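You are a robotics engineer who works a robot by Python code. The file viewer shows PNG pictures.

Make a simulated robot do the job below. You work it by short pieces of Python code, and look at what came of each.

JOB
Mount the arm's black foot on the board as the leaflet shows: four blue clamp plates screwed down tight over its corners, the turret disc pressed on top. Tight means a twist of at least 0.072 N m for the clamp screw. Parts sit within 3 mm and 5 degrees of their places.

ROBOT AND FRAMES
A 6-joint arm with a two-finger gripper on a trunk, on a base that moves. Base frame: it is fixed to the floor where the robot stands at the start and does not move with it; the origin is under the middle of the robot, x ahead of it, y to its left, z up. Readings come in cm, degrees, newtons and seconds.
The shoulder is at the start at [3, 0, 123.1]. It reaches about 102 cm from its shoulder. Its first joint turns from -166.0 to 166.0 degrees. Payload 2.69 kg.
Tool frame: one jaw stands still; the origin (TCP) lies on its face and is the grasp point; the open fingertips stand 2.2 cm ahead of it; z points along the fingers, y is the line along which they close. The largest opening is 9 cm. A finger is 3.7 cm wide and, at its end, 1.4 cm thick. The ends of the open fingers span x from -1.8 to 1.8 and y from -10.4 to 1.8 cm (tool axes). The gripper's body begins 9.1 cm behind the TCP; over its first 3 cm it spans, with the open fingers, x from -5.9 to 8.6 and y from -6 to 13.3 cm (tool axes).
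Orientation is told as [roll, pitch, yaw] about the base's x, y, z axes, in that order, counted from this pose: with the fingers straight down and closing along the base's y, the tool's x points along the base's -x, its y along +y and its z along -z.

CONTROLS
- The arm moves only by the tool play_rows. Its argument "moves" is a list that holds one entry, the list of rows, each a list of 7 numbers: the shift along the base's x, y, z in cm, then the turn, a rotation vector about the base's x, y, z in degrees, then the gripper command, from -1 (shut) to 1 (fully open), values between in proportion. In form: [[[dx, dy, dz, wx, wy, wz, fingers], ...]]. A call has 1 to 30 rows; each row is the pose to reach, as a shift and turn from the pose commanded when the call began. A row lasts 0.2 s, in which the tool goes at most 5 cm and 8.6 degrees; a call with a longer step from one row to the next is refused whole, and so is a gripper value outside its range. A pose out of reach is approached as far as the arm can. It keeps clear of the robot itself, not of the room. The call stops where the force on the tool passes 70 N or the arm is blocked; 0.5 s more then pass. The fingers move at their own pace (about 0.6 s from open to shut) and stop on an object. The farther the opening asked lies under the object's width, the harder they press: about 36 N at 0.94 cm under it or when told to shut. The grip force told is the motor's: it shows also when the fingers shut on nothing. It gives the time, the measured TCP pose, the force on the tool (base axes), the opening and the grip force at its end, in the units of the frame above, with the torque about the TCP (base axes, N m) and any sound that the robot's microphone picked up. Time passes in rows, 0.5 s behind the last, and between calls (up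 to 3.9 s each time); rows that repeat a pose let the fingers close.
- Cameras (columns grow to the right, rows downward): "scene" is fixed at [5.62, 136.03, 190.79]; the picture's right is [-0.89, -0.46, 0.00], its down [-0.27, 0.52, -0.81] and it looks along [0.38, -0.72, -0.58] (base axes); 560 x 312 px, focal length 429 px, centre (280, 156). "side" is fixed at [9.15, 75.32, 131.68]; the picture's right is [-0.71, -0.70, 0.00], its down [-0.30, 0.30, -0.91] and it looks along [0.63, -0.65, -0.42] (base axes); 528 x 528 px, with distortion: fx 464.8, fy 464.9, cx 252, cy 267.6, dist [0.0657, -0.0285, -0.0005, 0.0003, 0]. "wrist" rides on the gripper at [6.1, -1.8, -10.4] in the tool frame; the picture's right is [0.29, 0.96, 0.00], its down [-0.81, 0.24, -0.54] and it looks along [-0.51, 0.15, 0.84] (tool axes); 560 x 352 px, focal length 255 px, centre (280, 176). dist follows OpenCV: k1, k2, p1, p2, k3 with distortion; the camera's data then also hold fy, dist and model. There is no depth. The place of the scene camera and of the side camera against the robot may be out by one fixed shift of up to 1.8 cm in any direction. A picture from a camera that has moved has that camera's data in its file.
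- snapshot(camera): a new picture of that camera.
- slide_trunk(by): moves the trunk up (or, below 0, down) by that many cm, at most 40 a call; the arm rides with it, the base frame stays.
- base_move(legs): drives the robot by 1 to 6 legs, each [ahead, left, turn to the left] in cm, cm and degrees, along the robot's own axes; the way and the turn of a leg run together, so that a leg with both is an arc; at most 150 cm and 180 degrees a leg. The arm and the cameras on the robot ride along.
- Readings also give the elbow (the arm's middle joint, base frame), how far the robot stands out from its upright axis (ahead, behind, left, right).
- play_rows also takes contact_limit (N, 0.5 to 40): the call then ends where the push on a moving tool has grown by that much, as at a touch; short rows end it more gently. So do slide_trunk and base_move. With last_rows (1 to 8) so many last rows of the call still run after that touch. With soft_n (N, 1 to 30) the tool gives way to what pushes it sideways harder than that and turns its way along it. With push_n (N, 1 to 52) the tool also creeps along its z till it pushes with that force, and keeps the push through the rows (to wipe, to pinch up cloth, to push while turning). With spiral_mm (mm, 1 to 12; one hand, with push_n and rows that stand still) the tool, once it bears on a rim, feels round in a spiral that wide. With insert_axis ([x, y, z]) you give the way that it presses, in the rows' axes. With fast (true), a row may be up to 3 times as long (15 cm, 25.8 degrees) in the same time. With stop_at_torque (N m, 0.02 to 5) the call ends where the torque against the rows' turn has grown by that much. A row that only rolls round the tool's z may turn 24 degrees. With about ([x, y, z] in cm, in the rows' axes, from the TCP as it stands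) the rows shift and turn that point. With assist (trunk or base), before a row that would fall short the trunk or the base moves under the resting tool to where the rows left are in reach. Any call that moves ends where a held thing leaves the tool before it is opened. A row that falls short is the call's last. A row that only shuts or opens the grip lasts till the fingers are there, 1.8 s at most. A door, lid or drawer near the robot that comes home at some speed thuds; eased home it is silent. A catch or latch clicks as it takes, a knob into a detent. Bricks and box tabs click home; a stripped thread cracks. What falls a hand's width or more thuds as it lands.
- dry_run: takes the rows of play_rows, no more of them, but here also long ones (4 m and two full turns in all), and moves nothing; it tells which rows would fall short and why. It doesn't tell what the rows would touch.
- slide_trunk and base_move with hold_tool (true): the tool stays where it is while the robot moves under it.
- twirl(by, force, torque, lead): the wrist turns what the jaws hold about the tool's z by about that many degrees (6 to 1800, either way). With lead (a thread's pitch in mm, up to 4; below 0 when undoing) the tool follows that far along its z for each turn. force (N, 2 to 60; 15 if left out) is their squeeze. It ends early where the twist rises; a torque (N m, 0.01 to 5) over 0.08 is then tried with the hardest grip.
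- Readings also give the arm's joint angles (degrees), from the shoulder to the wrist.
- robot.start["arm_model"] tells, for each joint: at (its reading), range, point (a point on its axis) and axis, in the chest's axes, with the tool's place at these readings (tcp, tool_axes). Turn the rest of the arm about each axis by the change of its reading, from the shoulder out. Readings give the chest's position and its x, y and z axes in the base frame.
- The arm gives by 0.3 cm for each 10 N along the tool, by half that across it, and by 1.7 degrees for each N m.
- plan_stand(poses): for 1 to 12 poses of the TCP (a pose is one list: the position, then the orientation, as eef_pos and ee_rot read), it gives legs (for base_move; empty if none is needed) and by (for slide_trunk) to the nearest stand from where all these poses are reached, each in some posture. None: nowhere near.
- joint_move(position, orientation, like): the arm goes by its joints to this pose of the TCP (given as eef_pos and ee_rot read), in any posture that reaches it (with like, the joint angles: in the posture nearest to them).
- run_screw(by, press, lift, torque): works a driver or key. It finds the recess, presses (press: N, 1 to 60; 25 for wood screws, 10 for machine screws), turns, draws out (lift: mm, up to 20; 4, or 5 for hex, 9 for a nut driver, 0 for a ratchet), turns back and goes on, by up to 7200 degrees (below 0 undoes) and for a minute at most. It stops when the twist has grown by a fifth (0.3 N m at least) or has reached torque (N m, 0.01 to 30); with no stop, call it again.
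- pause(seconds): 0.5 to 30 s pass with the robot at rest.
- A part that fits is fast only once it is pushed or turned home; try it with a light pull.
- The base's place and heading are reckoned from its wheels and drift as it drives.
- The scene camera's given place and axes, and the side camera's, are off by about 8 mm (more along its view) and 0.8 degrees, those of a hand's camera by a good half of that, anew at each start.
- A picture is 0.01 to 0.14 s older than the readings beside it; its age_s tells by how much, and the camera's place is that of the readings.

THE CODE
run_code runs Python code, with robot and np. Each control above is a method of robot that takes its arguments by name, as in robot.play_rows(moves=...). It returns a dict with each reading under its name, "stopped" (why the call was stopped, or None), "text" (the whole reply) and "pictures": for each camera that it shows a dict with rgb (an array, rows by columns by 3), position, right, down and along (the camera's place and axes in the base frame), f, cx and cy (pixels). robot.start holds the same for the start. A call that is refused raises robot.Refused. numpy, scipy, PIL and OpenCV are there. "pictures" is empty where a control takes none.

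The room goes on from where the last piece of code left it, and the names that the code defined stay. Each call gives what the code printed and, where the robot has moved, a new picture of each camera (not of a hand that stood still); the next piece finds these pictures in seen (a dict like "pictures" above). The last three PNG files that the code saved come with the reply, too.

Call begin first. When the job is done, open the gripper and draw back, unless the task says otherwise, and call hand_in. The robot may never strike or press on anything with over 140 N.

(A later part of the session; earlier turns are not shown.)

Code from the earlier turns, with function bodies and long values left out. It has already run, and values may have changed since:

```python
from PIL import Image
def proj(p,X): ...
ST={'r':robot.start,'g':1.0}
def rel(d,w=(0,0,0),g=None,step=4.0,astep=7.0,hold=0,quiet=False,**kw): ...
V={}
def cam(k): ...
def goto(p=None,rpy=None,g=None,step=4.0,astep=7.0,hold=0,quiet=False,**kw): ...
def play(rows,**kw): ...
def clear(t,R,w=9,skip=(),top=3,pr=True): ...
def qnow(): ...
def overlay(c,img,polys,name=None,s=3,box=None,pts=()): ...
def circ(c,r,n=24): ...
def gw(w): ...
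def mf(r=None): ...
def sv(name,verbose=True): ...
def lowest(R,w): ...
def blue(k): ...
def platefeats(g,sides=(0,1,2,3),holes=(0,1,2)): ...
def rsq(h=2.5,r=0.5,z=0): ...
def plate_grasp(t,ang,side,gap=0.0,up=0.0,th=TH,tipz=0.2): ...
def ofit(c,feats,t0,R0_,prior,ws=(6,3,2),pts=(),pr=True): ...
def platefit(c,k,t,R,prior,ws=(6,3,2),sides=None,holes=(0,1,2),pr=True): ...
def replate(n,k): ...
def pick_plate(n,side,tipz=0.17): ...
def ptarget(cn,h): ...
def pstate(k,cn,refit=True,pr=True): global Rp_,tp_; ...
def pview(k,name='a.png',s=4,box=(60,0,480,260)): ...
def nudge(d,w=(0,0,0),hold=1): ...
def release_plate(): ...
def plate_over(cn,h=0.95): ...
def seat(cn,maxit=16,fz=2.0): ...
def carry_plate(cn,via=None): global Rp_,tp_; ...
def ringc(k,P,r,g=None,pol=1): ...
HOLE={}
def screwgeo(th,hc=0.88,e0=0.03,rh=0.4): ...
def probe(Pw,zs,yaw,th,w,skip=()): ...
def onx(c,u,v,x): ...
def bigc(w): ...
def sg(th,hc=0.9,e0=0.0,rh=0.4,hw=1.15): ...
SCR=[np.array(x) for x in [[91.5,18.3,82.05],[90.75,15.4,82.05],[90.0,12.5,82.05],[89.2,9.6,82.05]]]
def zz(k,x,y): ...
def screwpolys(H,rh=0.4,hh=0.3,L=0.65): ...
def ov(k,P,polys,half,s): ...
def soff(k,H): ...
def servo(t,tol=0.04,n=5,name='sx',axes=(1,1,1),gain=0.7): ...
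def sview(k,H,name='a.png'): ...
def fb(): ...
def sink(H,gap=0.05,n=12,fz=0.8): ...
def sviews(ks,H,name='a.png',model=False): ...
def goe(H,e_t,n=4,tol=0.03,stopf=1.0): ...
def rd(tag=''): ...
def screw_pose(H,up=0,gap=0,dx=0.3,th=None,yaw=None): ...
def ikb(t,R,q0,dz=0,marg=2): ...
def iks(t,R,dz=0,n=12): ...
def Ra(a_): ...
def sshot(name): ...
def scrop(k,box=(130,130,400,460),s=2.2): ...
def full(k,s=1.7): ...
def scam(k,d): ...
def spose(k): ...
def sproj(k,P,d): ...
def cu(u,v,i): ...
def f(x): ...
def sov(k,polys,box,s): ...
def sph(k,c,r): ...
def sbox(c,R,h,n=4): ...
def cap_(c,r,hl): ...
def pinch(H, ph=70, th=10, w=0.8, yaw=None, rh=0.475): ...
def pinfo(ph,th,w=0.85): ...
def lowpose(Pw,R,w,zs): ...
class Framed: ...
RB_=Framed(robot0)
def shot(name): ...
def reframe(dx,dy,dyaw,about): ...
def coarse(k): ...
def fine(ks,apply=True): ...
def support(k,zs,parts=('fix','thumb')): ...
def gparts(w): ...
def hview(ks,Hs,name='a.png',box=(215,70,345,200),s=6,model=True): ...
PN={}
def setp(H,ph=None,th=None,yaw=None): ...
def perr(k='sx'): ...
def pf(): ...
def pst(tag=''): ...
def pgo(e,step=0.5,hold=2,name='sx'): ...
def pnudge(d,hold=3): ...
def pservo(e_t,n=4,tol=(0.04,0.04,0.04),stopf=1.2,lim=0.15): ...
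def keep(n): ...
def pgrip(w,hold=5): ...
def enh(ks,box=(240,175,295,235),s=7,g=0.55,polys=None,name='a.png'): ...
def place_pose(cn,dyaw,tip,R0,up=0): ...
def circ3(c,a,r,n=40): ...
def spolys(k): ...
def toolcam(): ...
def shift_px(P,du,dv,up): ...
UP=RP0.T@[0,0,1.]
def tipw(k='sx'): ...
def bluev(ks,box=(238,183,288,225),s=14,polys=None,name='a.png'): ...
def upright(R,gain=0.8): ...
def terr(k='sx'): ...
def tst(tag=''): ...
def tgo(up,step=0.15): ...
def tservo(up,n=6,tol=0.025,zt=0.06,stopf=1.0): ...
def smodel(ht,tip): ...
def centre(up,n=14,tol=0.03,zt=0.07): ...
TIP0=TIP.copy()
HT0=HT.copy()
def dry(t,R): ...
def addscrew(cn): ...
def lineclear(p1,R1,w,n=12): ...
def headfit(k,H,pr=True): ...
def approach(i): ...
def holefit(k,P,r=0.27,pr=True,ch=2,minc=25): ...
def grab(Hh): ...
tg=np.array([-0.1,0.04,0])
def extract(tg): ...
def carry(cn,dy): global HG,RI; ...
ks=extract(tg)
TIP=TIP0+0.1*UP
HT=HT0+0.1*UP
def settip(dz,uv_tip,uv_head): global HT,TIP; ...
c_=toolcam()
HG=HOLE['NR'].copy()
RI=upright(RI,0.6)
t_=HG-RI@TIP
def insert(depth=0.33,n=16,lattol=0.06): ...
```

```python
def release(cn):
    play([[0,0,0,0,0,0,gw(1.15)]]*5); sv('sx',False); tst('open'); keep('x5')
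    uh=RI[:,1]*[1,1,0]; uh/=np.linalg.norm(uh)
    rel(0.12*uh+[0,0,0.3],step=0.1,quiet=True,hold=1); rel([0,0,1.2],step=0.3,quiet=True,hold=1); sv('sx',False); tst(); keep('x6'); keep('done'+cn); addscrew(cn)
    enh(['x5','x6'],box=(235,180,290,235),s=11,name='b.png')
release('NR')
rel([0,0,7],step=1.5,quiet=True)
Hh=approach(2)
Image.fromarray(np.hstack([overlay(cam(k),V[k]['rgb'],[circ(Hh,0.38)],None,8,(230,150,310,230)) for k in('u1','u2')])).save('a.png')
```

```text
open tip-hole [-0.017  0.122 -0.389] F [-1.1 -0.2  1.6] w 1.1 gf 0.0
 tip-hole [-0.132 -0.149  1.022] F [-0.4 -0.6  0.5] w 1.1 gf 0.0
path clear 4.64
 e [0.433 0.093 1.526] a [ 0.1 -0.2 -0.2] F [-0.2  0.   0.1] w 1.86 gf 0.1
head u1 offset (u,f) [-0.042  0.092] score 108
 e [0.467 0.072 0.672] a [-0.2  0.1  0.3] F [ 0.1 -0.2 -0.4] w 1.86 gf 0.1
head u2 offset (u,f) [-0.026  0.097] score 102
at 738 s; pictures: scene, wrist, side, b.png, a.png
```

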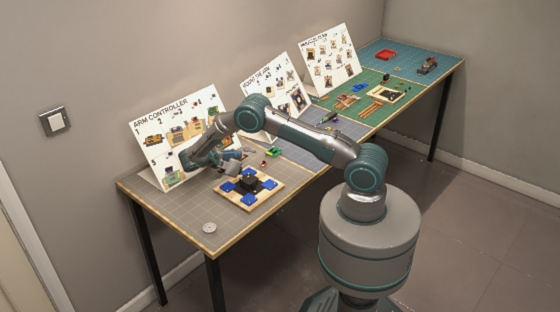

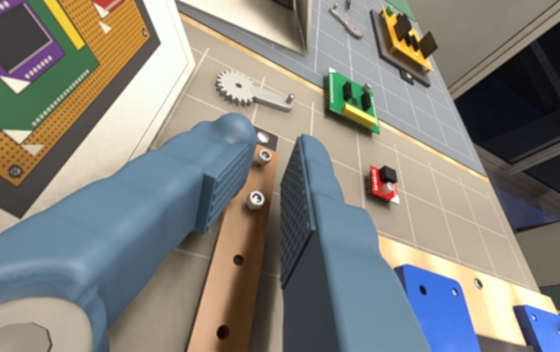

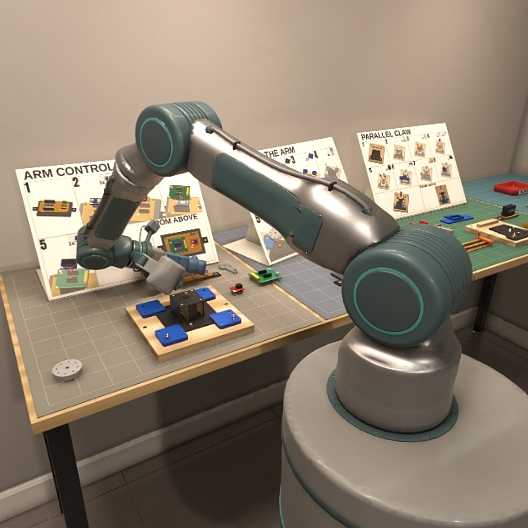

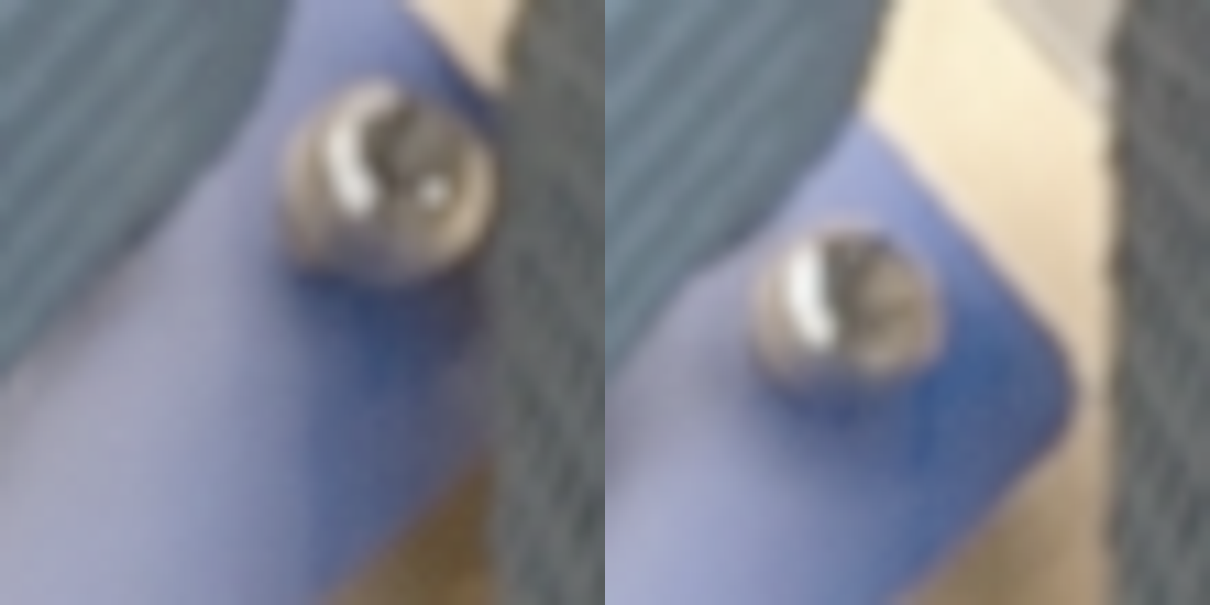

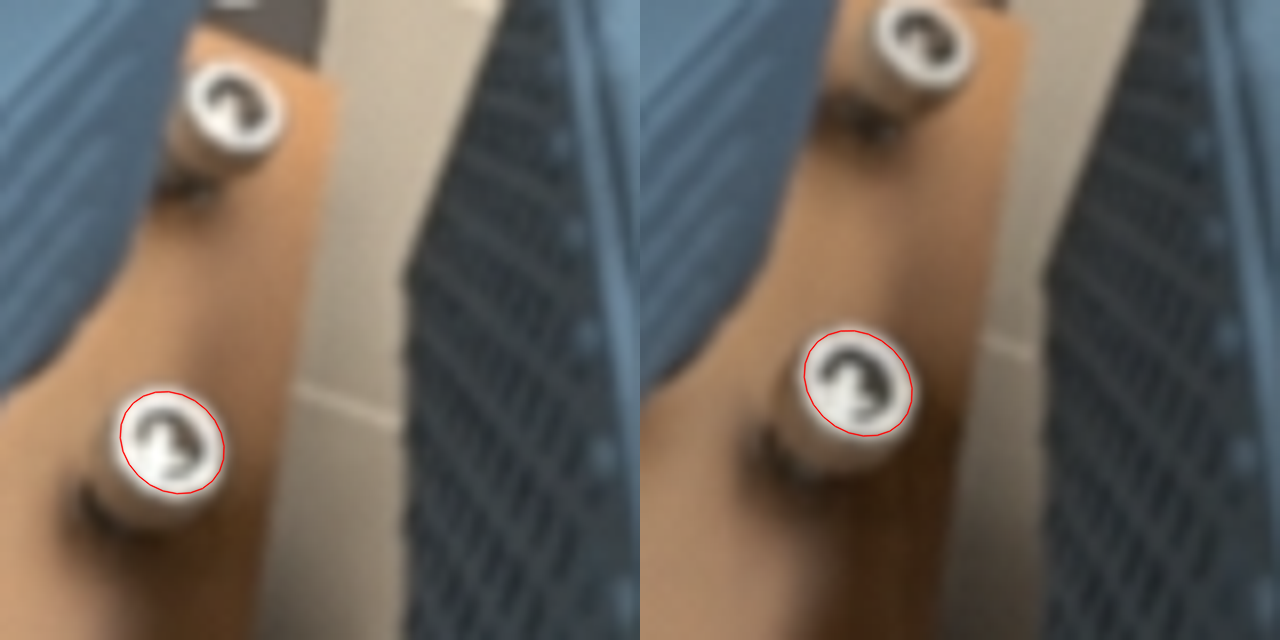

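```python
def grab(Hh,ez=-0.11,wc=0.72):
    o=PN['B']@(Hh-PN['H']); tg=np.array([o[0]-0.05,o[1]-0.03,ez])
    pgo(tg+[0.25,0,0.4],step=0.15); pst(); pgo(tg+[0.12,0,0.12],step=0.1); pst(); pgrip(1.15)
    pservo(tg,n=7,tol=(0.05,0.06,0.05)); e=perr()[0]-tg
    if abs(e[0])>0.09 or abs(e[1])>0.1 or abs(e[2])>0.08: print('not aligned',e); return None
    pgrip(wc); keep('u5'); return tg
def lifttest(tg):
    for i in range(2):
        e=perr()[0]-tg; pnudge([-0.3*e[0],-0.3*e[1],0.16]); pst()
    keep('u6'); r=RB_.pause(seconds=4); ST['r']=r; sv('sx',False); pst(); keep('u7'); enh(['u5','u6','u7'],box=(240,180,290,225),s=12,polys=spolys)
tg=grab(Hh)
if tg is not None and ST['r']['grip_force']>2: lifttest(tg)
```

```text
e [0.188 0.009 0.292] a [-0.3  0.1 -0.2] F [-0.1  0.2 -0.1] w 1.86 gf 0.1
 e [-0.085  0.002  0.027] a [ 0.2 -0.1  0. ] F [-0.1 -0.3 -0.1] w 1.86 gf 0.1
cmd 1.15 e [-0.108  0.027 -0.005] a [ 0.2 -0.1  0. ] F [-0.1 -0.3  0.2] w 1.13 gf 0.0
 e [-0.054  0.064 -0.067] a [ 0.2 -0.1  0. ] F [-0.  -0.1 -0.1] w 1.13 gf 0.1
cmd 0.72 e [-0.042  0.043 -0.053] a [ 0.3 -0.2  0. ] F [-0. -0. -0.] w 0.81 gf 4.5
 e [-0.042  0.108  0.099] a [ 0.3 -0.2  0. ] F [ 0.2  0.1 -0.4] w 0.81 gf 4.6
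 e [-0.07   0.13   0.192] a [ 0.3 -0.2 -0. ] F [ 0.2 -0.1 -0.2] w 0.81 gf 4.4
 e [-0.074  0.118  0.195] a [ 0.3 -0.2 -0. ] F [ 0.  0. -0.] w 0.81 gf 4.7
at 750 s; pictures: scene, wrist, side, a.png
```

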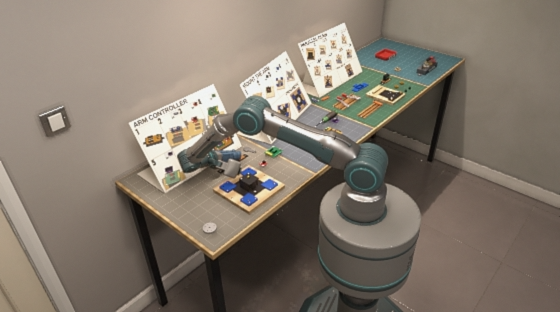

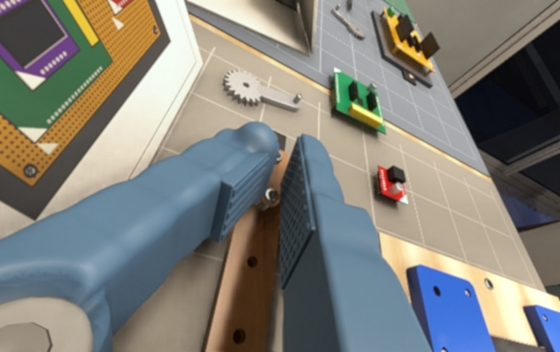

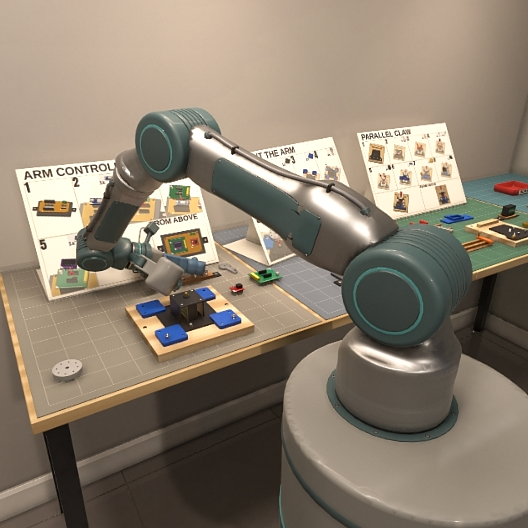

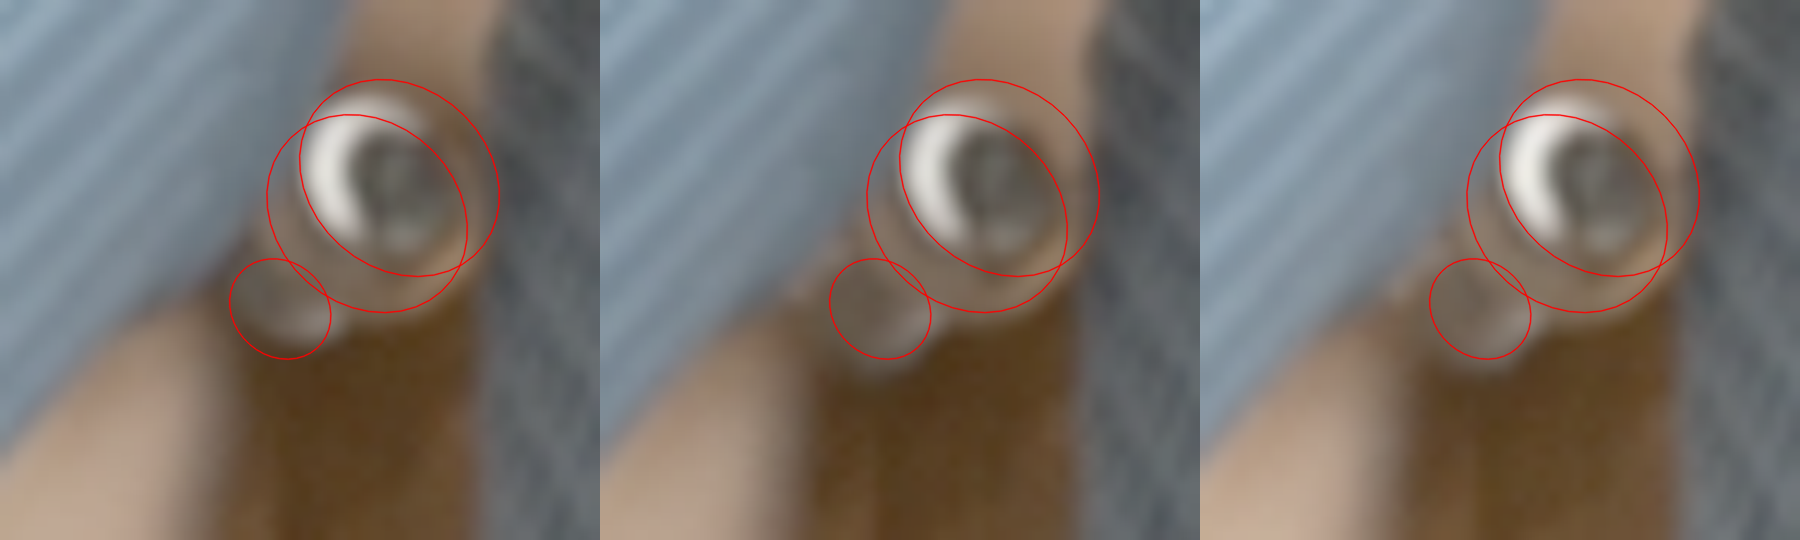

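```python
ks=extract(tg); enh(ks[:4],box=(240,180,290,225),s=9,name='b.png')
TIP=TIP0+0.1*UP; HT=HT0+0.03*UP
carry('FR',-26); HG=HOLE['FR'].copy(); tgo(0.55,0.2); keep('w2'); print(qnow())
enh(['w1','w2'],box=(238,180,290,228),s=16,polys=lambda k:spolys(k)+[circ(HG,0.27)]); enh(['w1','w2'],box=(238,180,290,228),s=16,name='c.png')
```

```text
e [-0.042  0.072  0.447] a [ 0.3 -0.2 -0. ] F [-0.   0.1 -0. ] w 0.81 gf 5.1
 e [-0.077  0.091  0.726] a [ 0.3 -0.2  0. ] F [ 0.1  0.1 -0.4] w 0.81 gf 5.0
 e [-0.11   0.115  0.828] a [ 0.3 -0.2  0. ] F [ 0.2  0.1 -0. ] w 0.81 gf 4.3
 e [-0.057  0.188  1.004] a [ 0.3 -0.2  0. ] F [-0.2  0.1  0. ] w 0.81 gf 5.0
path clear 5.67
down clear 1.16
 tip-hole [ 0.012 -0.069  1.374] F [-0.2  0.2 -0. ] w 0.81 gf 5.2
hole w1 offset [-0.034 -0.002] uf [0.033 0.011] r 0.249 n 48 mad 0.29
 tip-hole [-0.067  0.004  0.416] F [ 0.3 -0.1 -0.2] w 0.81 gf 4.9
[ -6.6  62.5   0.   75.2 -35.5 102.5 -36.7]
at 762 s; pictures: scene, wrist, side, b.png, a.png, c.png
```

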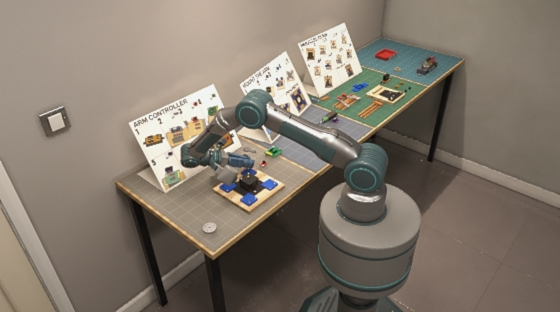

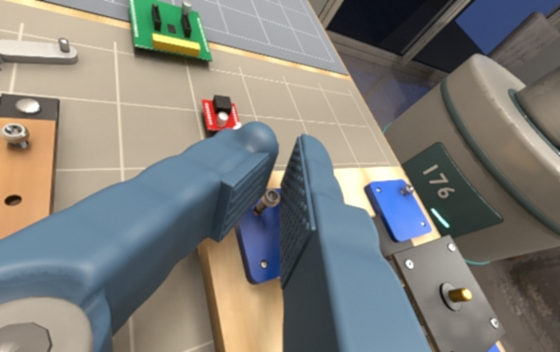

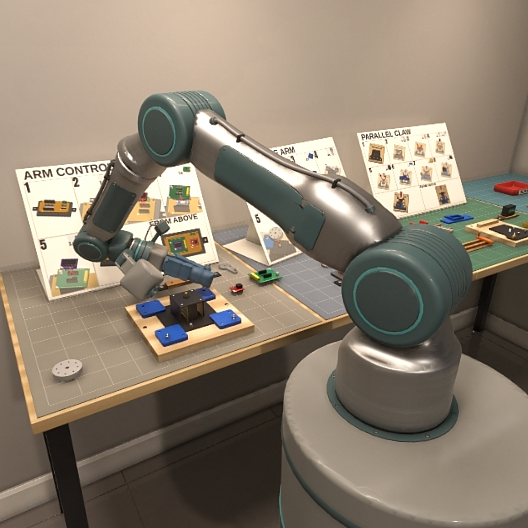

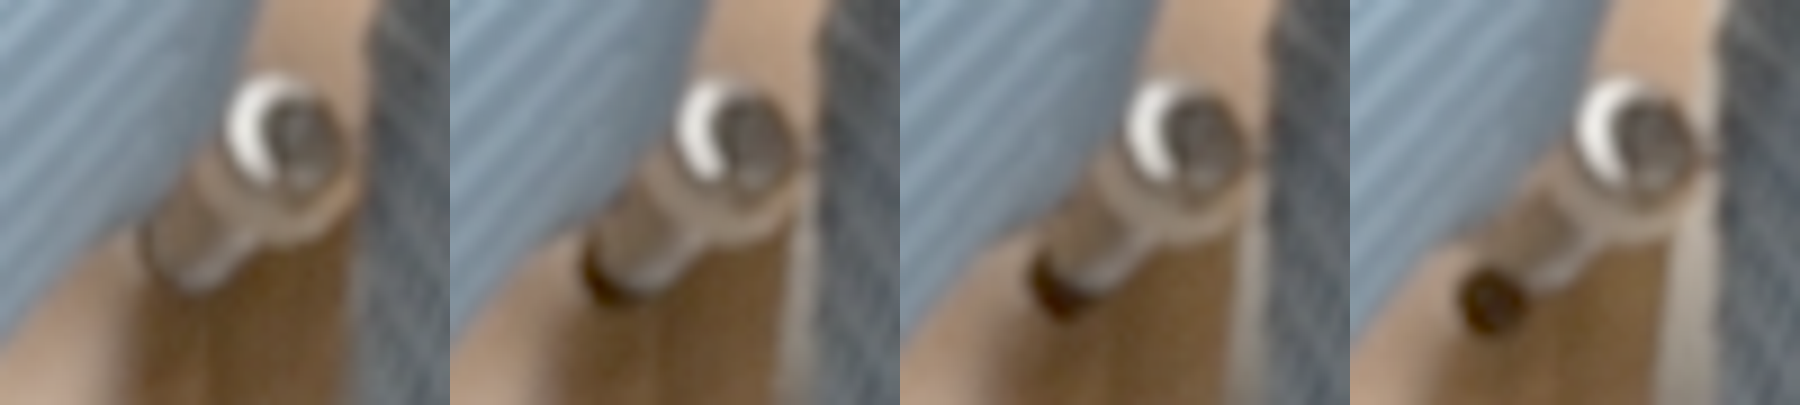

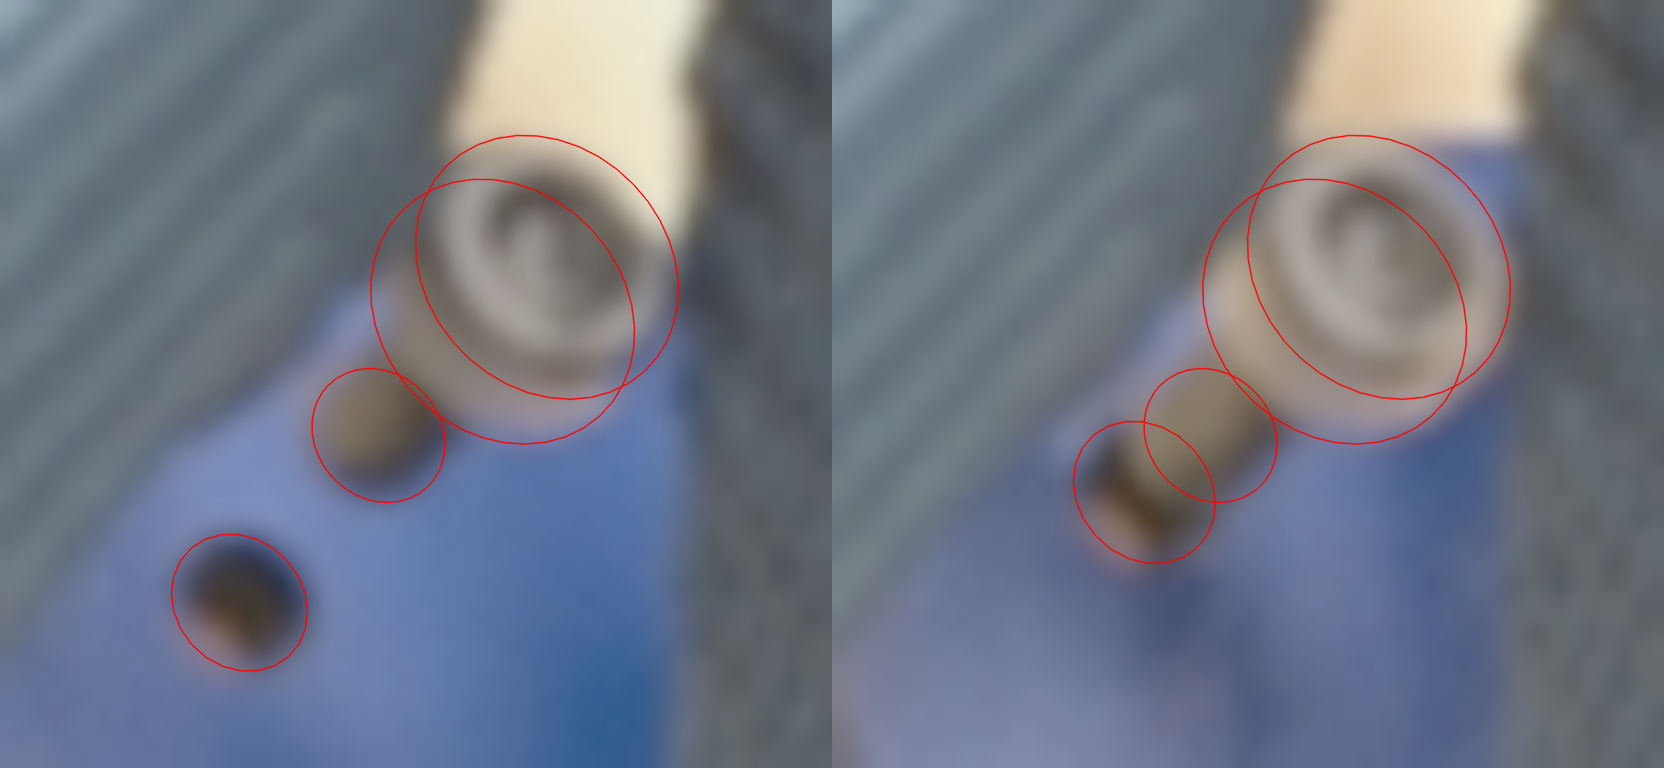

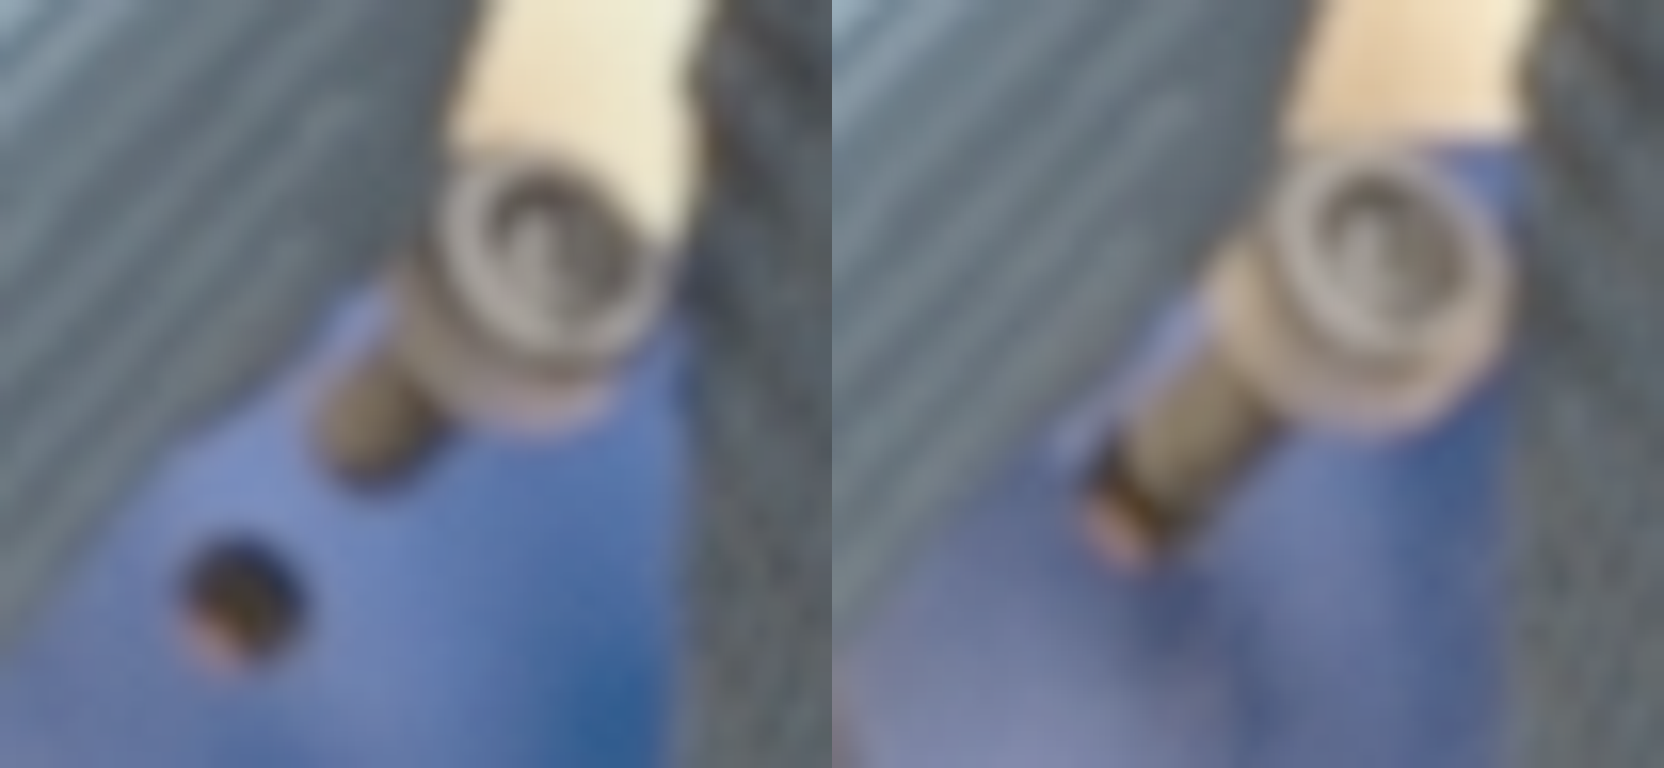

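```python
c_=toolcam(); settip(0.16,proj(c_,TIP)[0]+[-1.0,0.8],proj(c_,HT)[0]+[0.1,-0.2])
tgo(0.6,0.15); RI=upright(RI,0.6); tgo(0.5,0.15); centre(0.28,n=6,tol=0.05); keep('w3')
print(insert(0.4)); keep('x4')
enh(['w3','x4'],box=(238,180,290,228),s=16,polys=lambda k:spolys(k)+[circ(HG,0.27)]); enh(['w3','x4'],box=(238,180,290,228),s=16,name='c.png')
```

```text
axis [-0.004 -0.035  1.605]
 tip-hole [0.079 0.009 0.614] F [ 0.  -0.5  0.2] w 0.81 gf 4.8
 tip-hole [-0.09   0.062  0.459] F [-0.3 -0.3 -0. ] w 0.81 gf 4.6
 tip-hole [-0.061  0.038  0.436] F [-0.  -0.5  0. ] w 0.81 gf 4.6
 tip-hole [ 0.025 -0.063  0.341] F [-0.2  0.  -0.5] w 0.81 gf 4.5
 tip-hole [-0.012  0.016  0.314] F [ 0.1 -0.1 -0.1] w 0.81 gf 5.0
 tip-hole [-0.007  0.011  0.319] F [-0.2 -0.   0.2] w 0.81 gf 4.7
 tip-hole [ 0.008 -0.009  0.197] F [-0.1 -0.1 -0. ] w 0.81 gf 4.8
 tip-hole [ 0.008 -0.006  0.201] F [ 0.  -0.1 -0.4] w 0.81 gf 4.9
 tip-hole [ 0.024 -0.03   0.078] F [-0.1  0.  -0.2] w 0.81 gf 4.7
 tip-hole [ 0.001  0.035 -0.105] F [-0.3 -0.1 -0.1] w 0.81 gf 4.9
 tip-hole [ 0.015  0.017 -0.124] F [-0.2  0.1  0.3] w 0.81 gf 4.6
 tip-hole [ 0.027 -0.002 -0.243] F [ 0.1  0.3 -0.1] w 0.81 gf 4.4
 tip-hole [ 0.086 -0.074 -0.376] F [-0.  -0.2  0.4] w 0.81 gf 4.4
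 tip-hole [ 0.013 -0.13  -0.382] F [-0.2 -0.2  0.1] w 0.81 gf 5.1
 tip-hole [-0.054  0.009 -0.546] F [-0.2 -0.  -0.1] w 0.81 gf 4.5
True
at 775 s; pictures: scene, wrist, side, a.png, c.png
```

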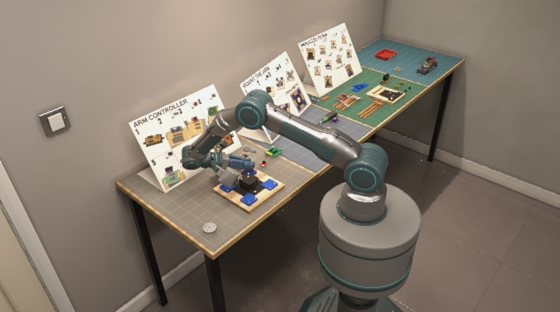

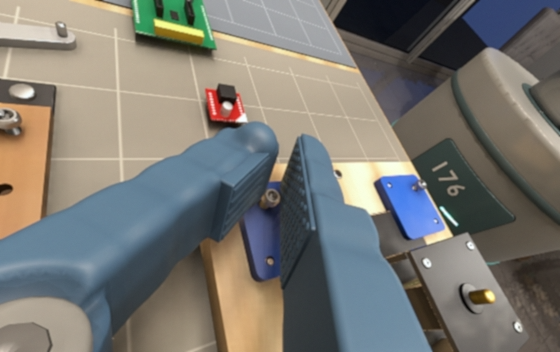

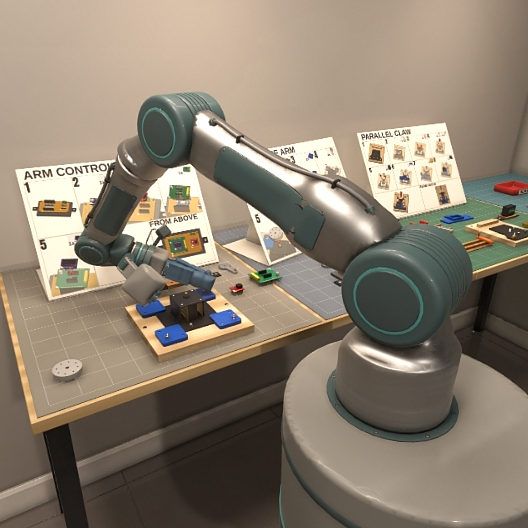

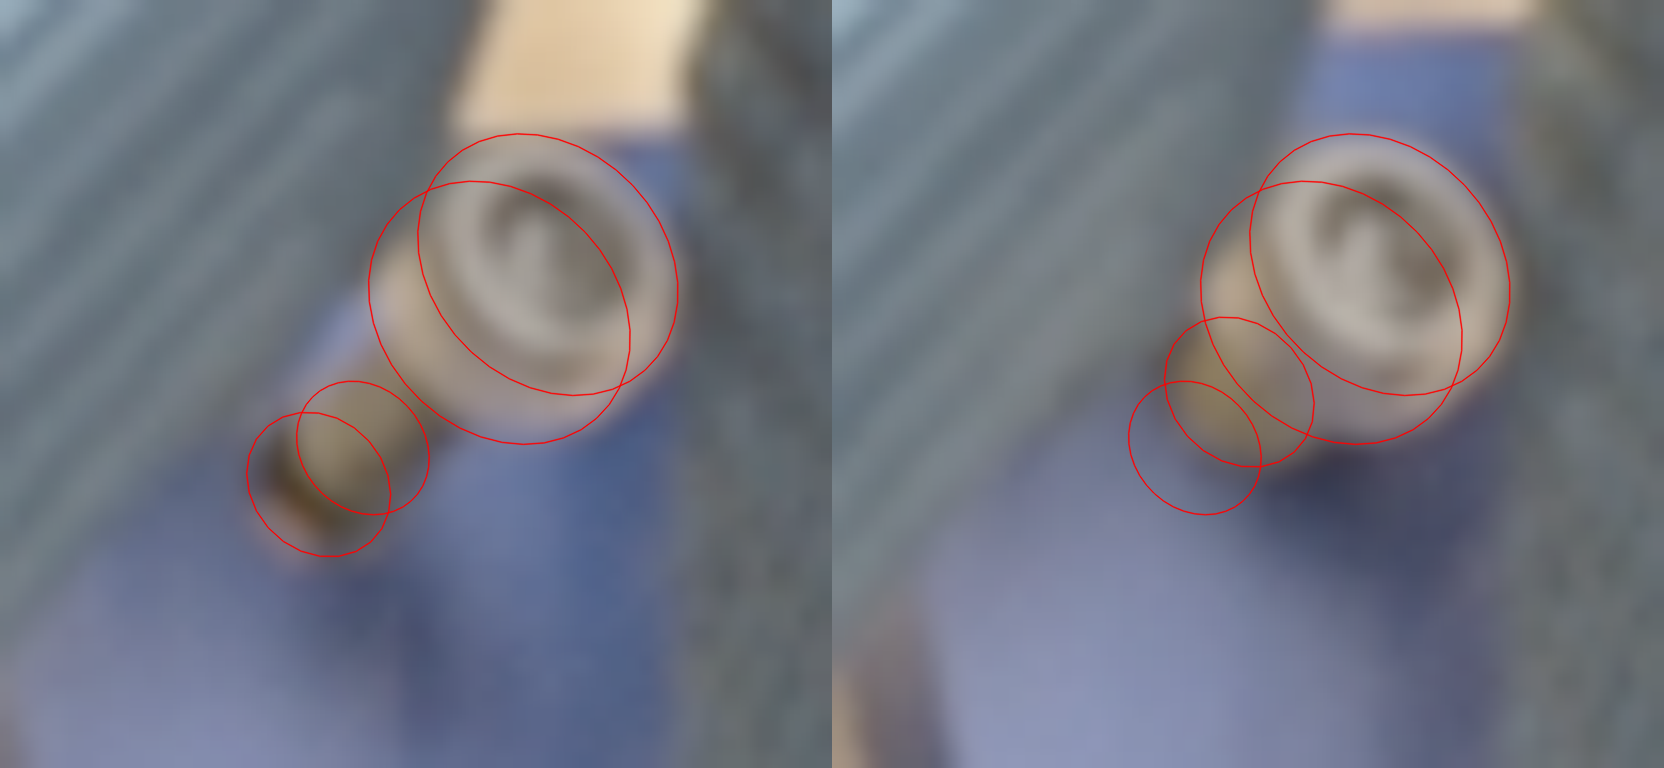

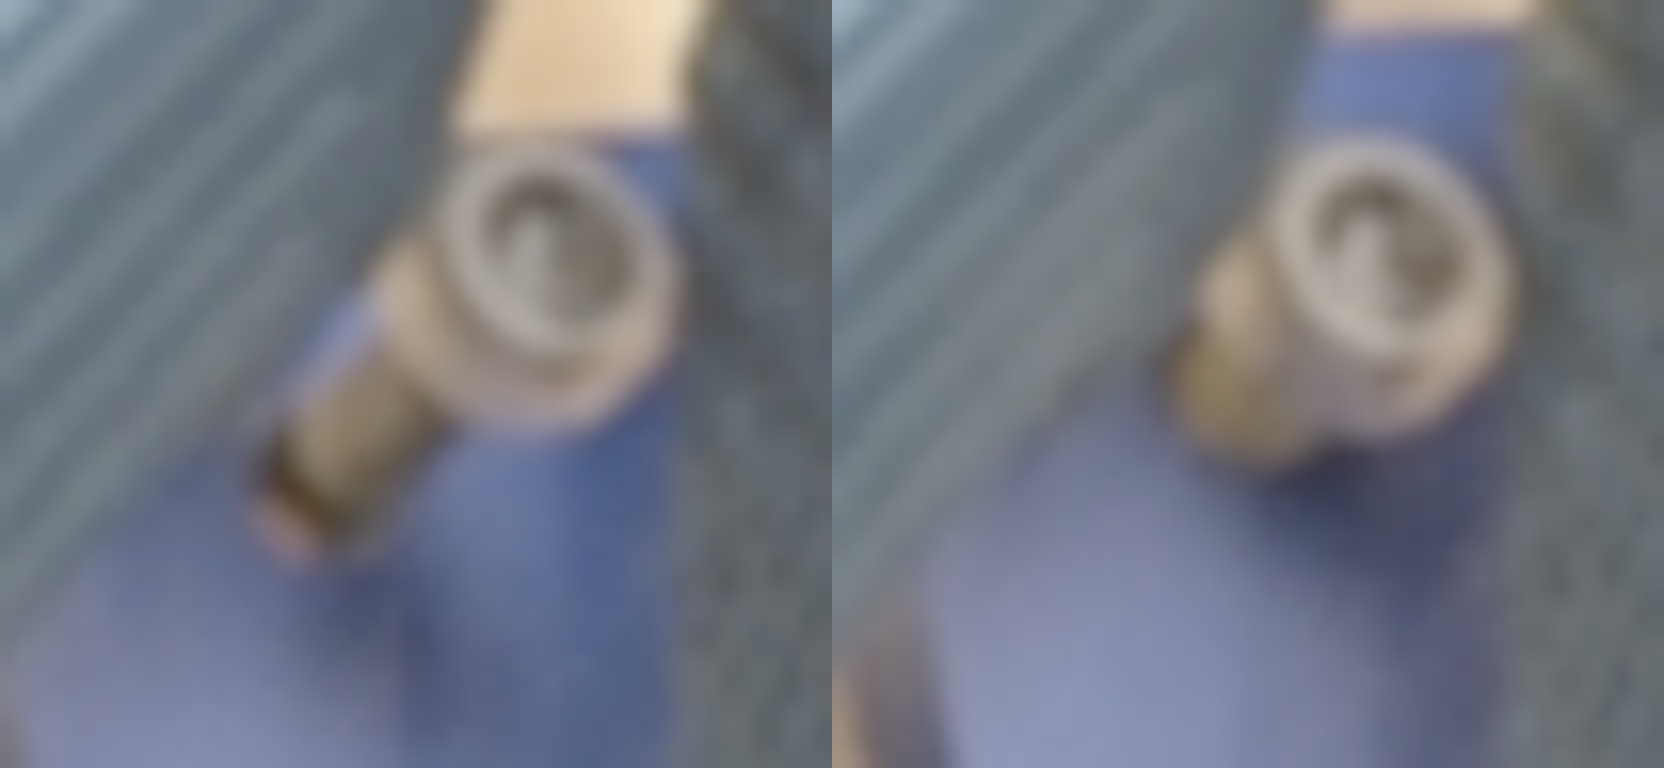

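```python
release('FR')
rel([0,0,6],step=1.5,quiet=True)
setp(SCR[3]); clear(PN['t']-[0,0,0.2],PN['R'],1.8,skip=('strip','table'),top=5)
Hh=approach(3)
Image.fromarray(np.hstack([overlay(cam(k),V[k]['rgb'],[circ(Hh,0.38)],None,8,(230,150,310,230)) for k in('u1','u2')])).save('a.png')
```

```text
open tip-hole [-0.041 -0.008 -0.563] F [-0.2  0.3  0.2] w 1.19 gf 0.0
 tip-hole [-0.14  -0.023  1.067] F [ 0.7 -0.5  0.1] w 1.19 gf 0.0
clear [(1.54, 'cam2', 'foot'), (1.68, 'cam2', 'pFR'), (1.72, 'cam2', 'board'), (1.79, 'thumb', 'leafL'), (2.0, 'body', 'leafL')]
path clear 5.76
 e [ 0.428 -0.11   1.359] a [-0.1 -0.2  0.2] F [ 0.3 -0.2 -0.6] w 1.83 gf 0.1
head u1 offset (u,f) [-0.042  0.092] score 97
 e [0.484 0.013 0.795] a [0.3 0.1 0.2] F [-0.   0.2 -0. ] w 1.83 gf 0.1
head u2 offset (u,f) [-0.046  0.108] score 111
at 785 s; pictures: scene, wrist, side, b.png, a.png
```

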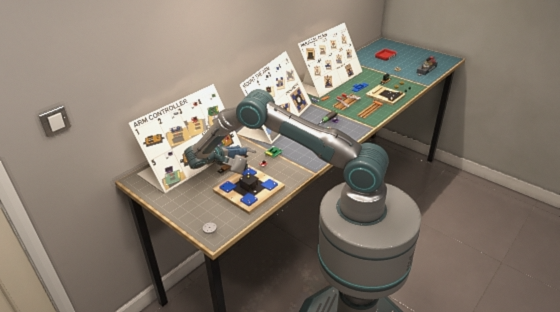

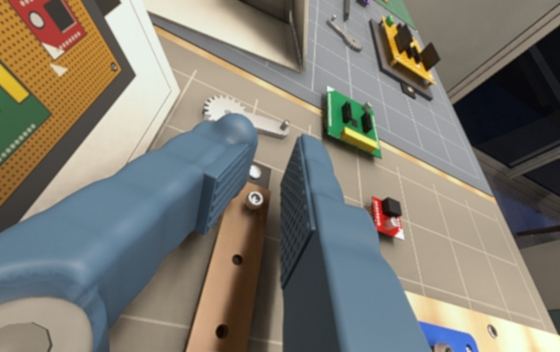

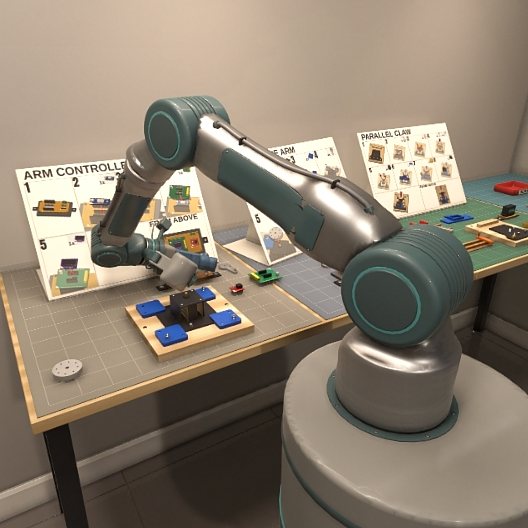

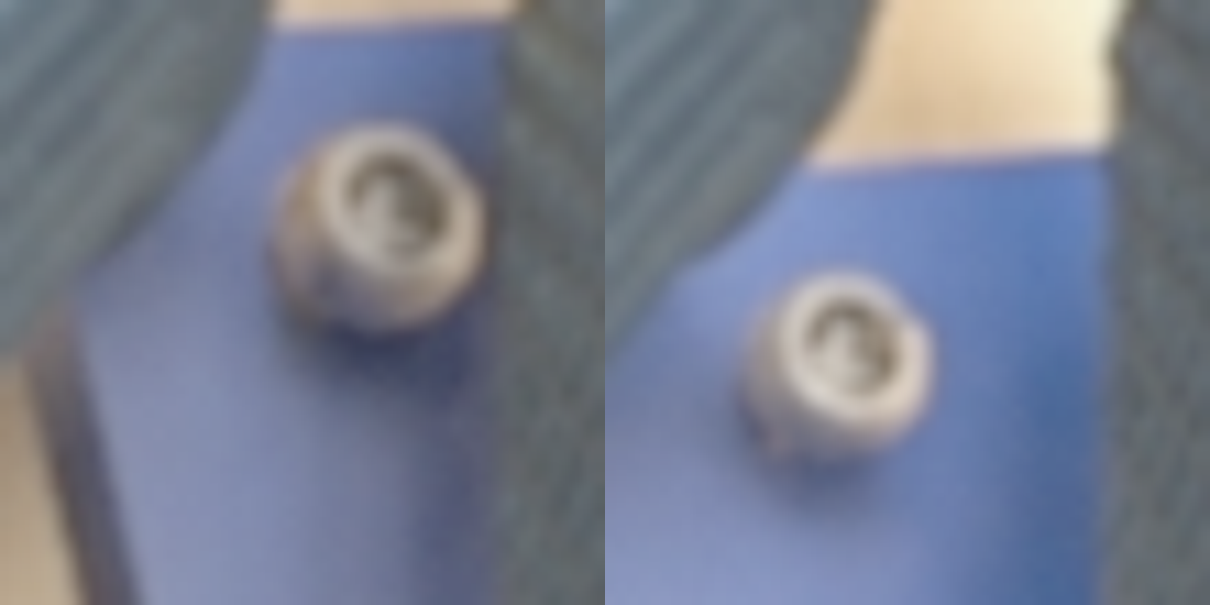

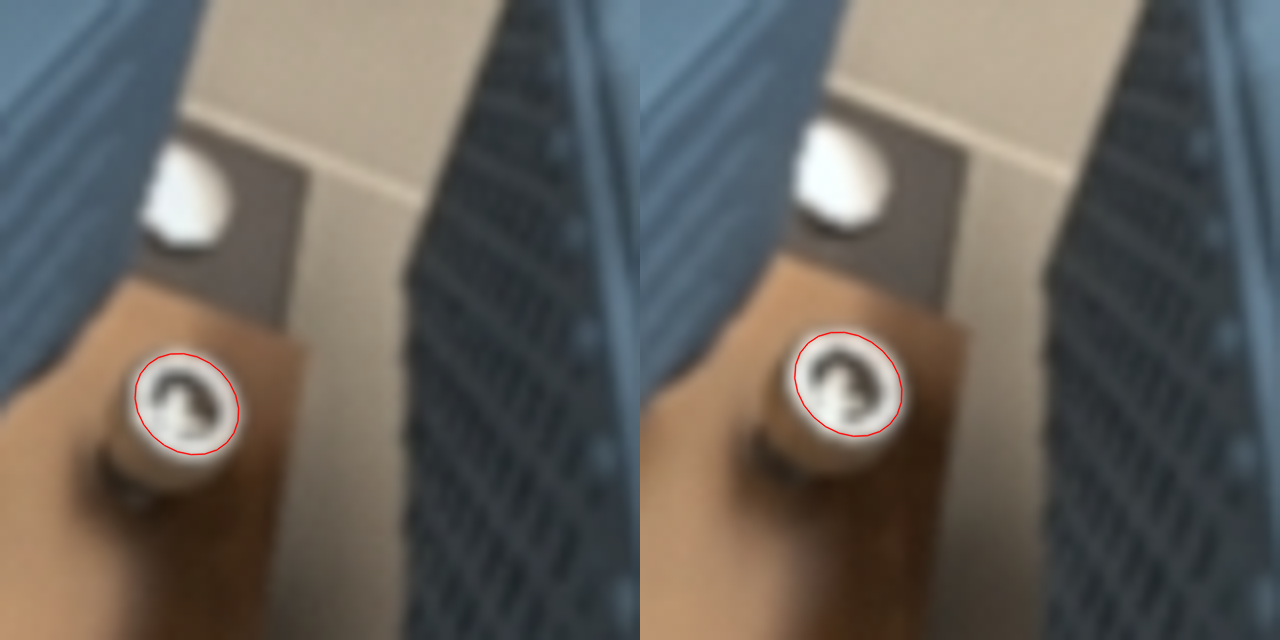

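```python
tg=grab(Hh)
if tg is not None and ST['r']['grip_force']>2: lifttest(tg)
```

```text
e [0.154 0.059 0.343] a [ 0.3  0.  -0.3] F [-0.1 -0.2  0. ] w 1.83 gf 0.1
 e [-0.05   0.183 -0.042] a [-0.4  0.  -0.3] F [ 0.2  0.3 -0.1] w 1.83 gf 0.1
cmd 1.15 e [-0.004  0.167 -0.005] a [-0.4 -0.1  0. ] F [-0.3  0.  -0.1] w 1.23 gf 0.0
 e [-0.174  0.103 -0.137] a [-0.4 -0.1  0. ] F [ 0.1  0.2 -0.1] w 1.23 gf 0.1
 e [-0.117  0.056 -0.075] a [-0.4 -0.1  0. ] F [ 0.2 -0.1  0.2] w 1.23 gf 0.0
cmd 0.72 e [-0.115  0.034 -0.095] a [-0.3 -0.2  0. ] F [-0.1  0.1  1. ] w 0.73 gf 24.7
 e [-0.041  0.055  0.041] a [-0.3 -0.1  0. ] F [-2.  -0.1 -0.8] w 0.73 gf 24.6
 e [-0.069  0.1    0.295] a [-0.3 -0.2  0. ] F [ 0.   0.2 -0.3] w 0.73 gf 24.2
 e [-0.076  0.097  0.291] a [-0.3 -0.2  0. ] F [-0.1  0.   0.1] w 0.73 gf 24.2
at 798 s; pictures: scene, wrist, side, a.png
```

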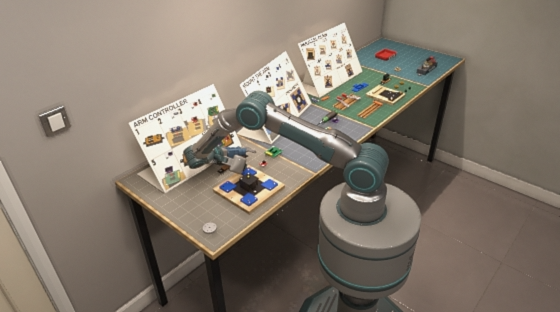

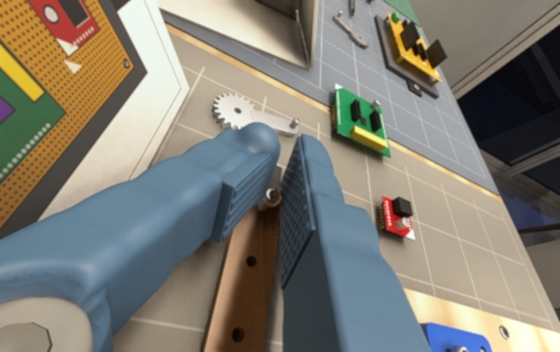

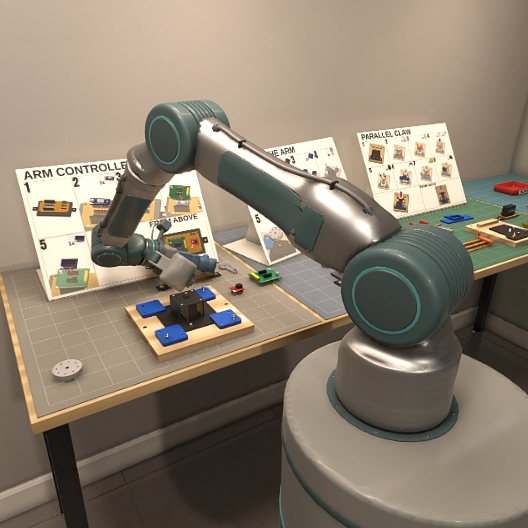

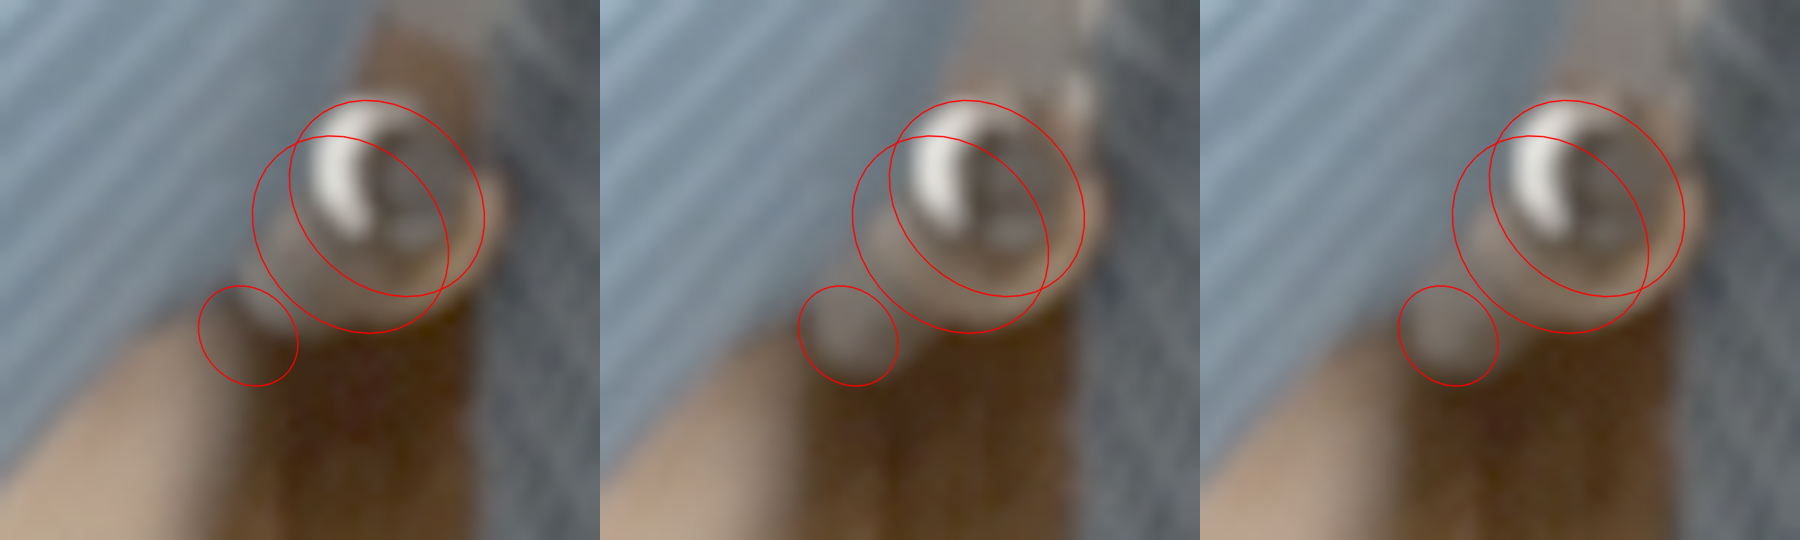

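```python
pservo(tg+[0,0,0.12],n=4,tol=(0.08,0.08,0.06),stopf=1.5); pgrip(1.15); pservo(tg,n=7,tol=(0.05,0.06,0.04)); pgrip(0.76); keep('u5')
if 2<ST['r']['grip_force']<8: lifttest(tg)
```

```text
e [-0.059  0.049  0.159] a [-0.3 -0.1  0. ] F [-1.   0.2 -0.1] w 0.73 gf 24.1
 e [-0.153  0.01   0.026] a [-0.3 -0.2  0. ] F [-0.5  0.2  0. ] w 0.73 gf 23.7
cmd 1.15 e [-0.111 -0.037 -0.006] a [-0.3 -0.2  0. ] F [ 0.  -0.1  0.1] w 1.12 gf 0.0
 e [-0.115  0.136 -0.141] a [-0.3 -0.2  0. ] F [0.1 0.4 0.1] w 1.12 gf 0.0
 e [-0.058  0.072 -0.142] a [-0.3 -0.2  0. ] F [ 0.  -0.2 -0.2] w 1.12 gf 0.1
cmd 0.76 e [-0.046  0.077 -0.082] a [-0.5 -0.1  0. ] F [ 0.  -0.1  0.3] w 0.8 gf 1.2
at 804 s; pictures: scene, wrist, side
```

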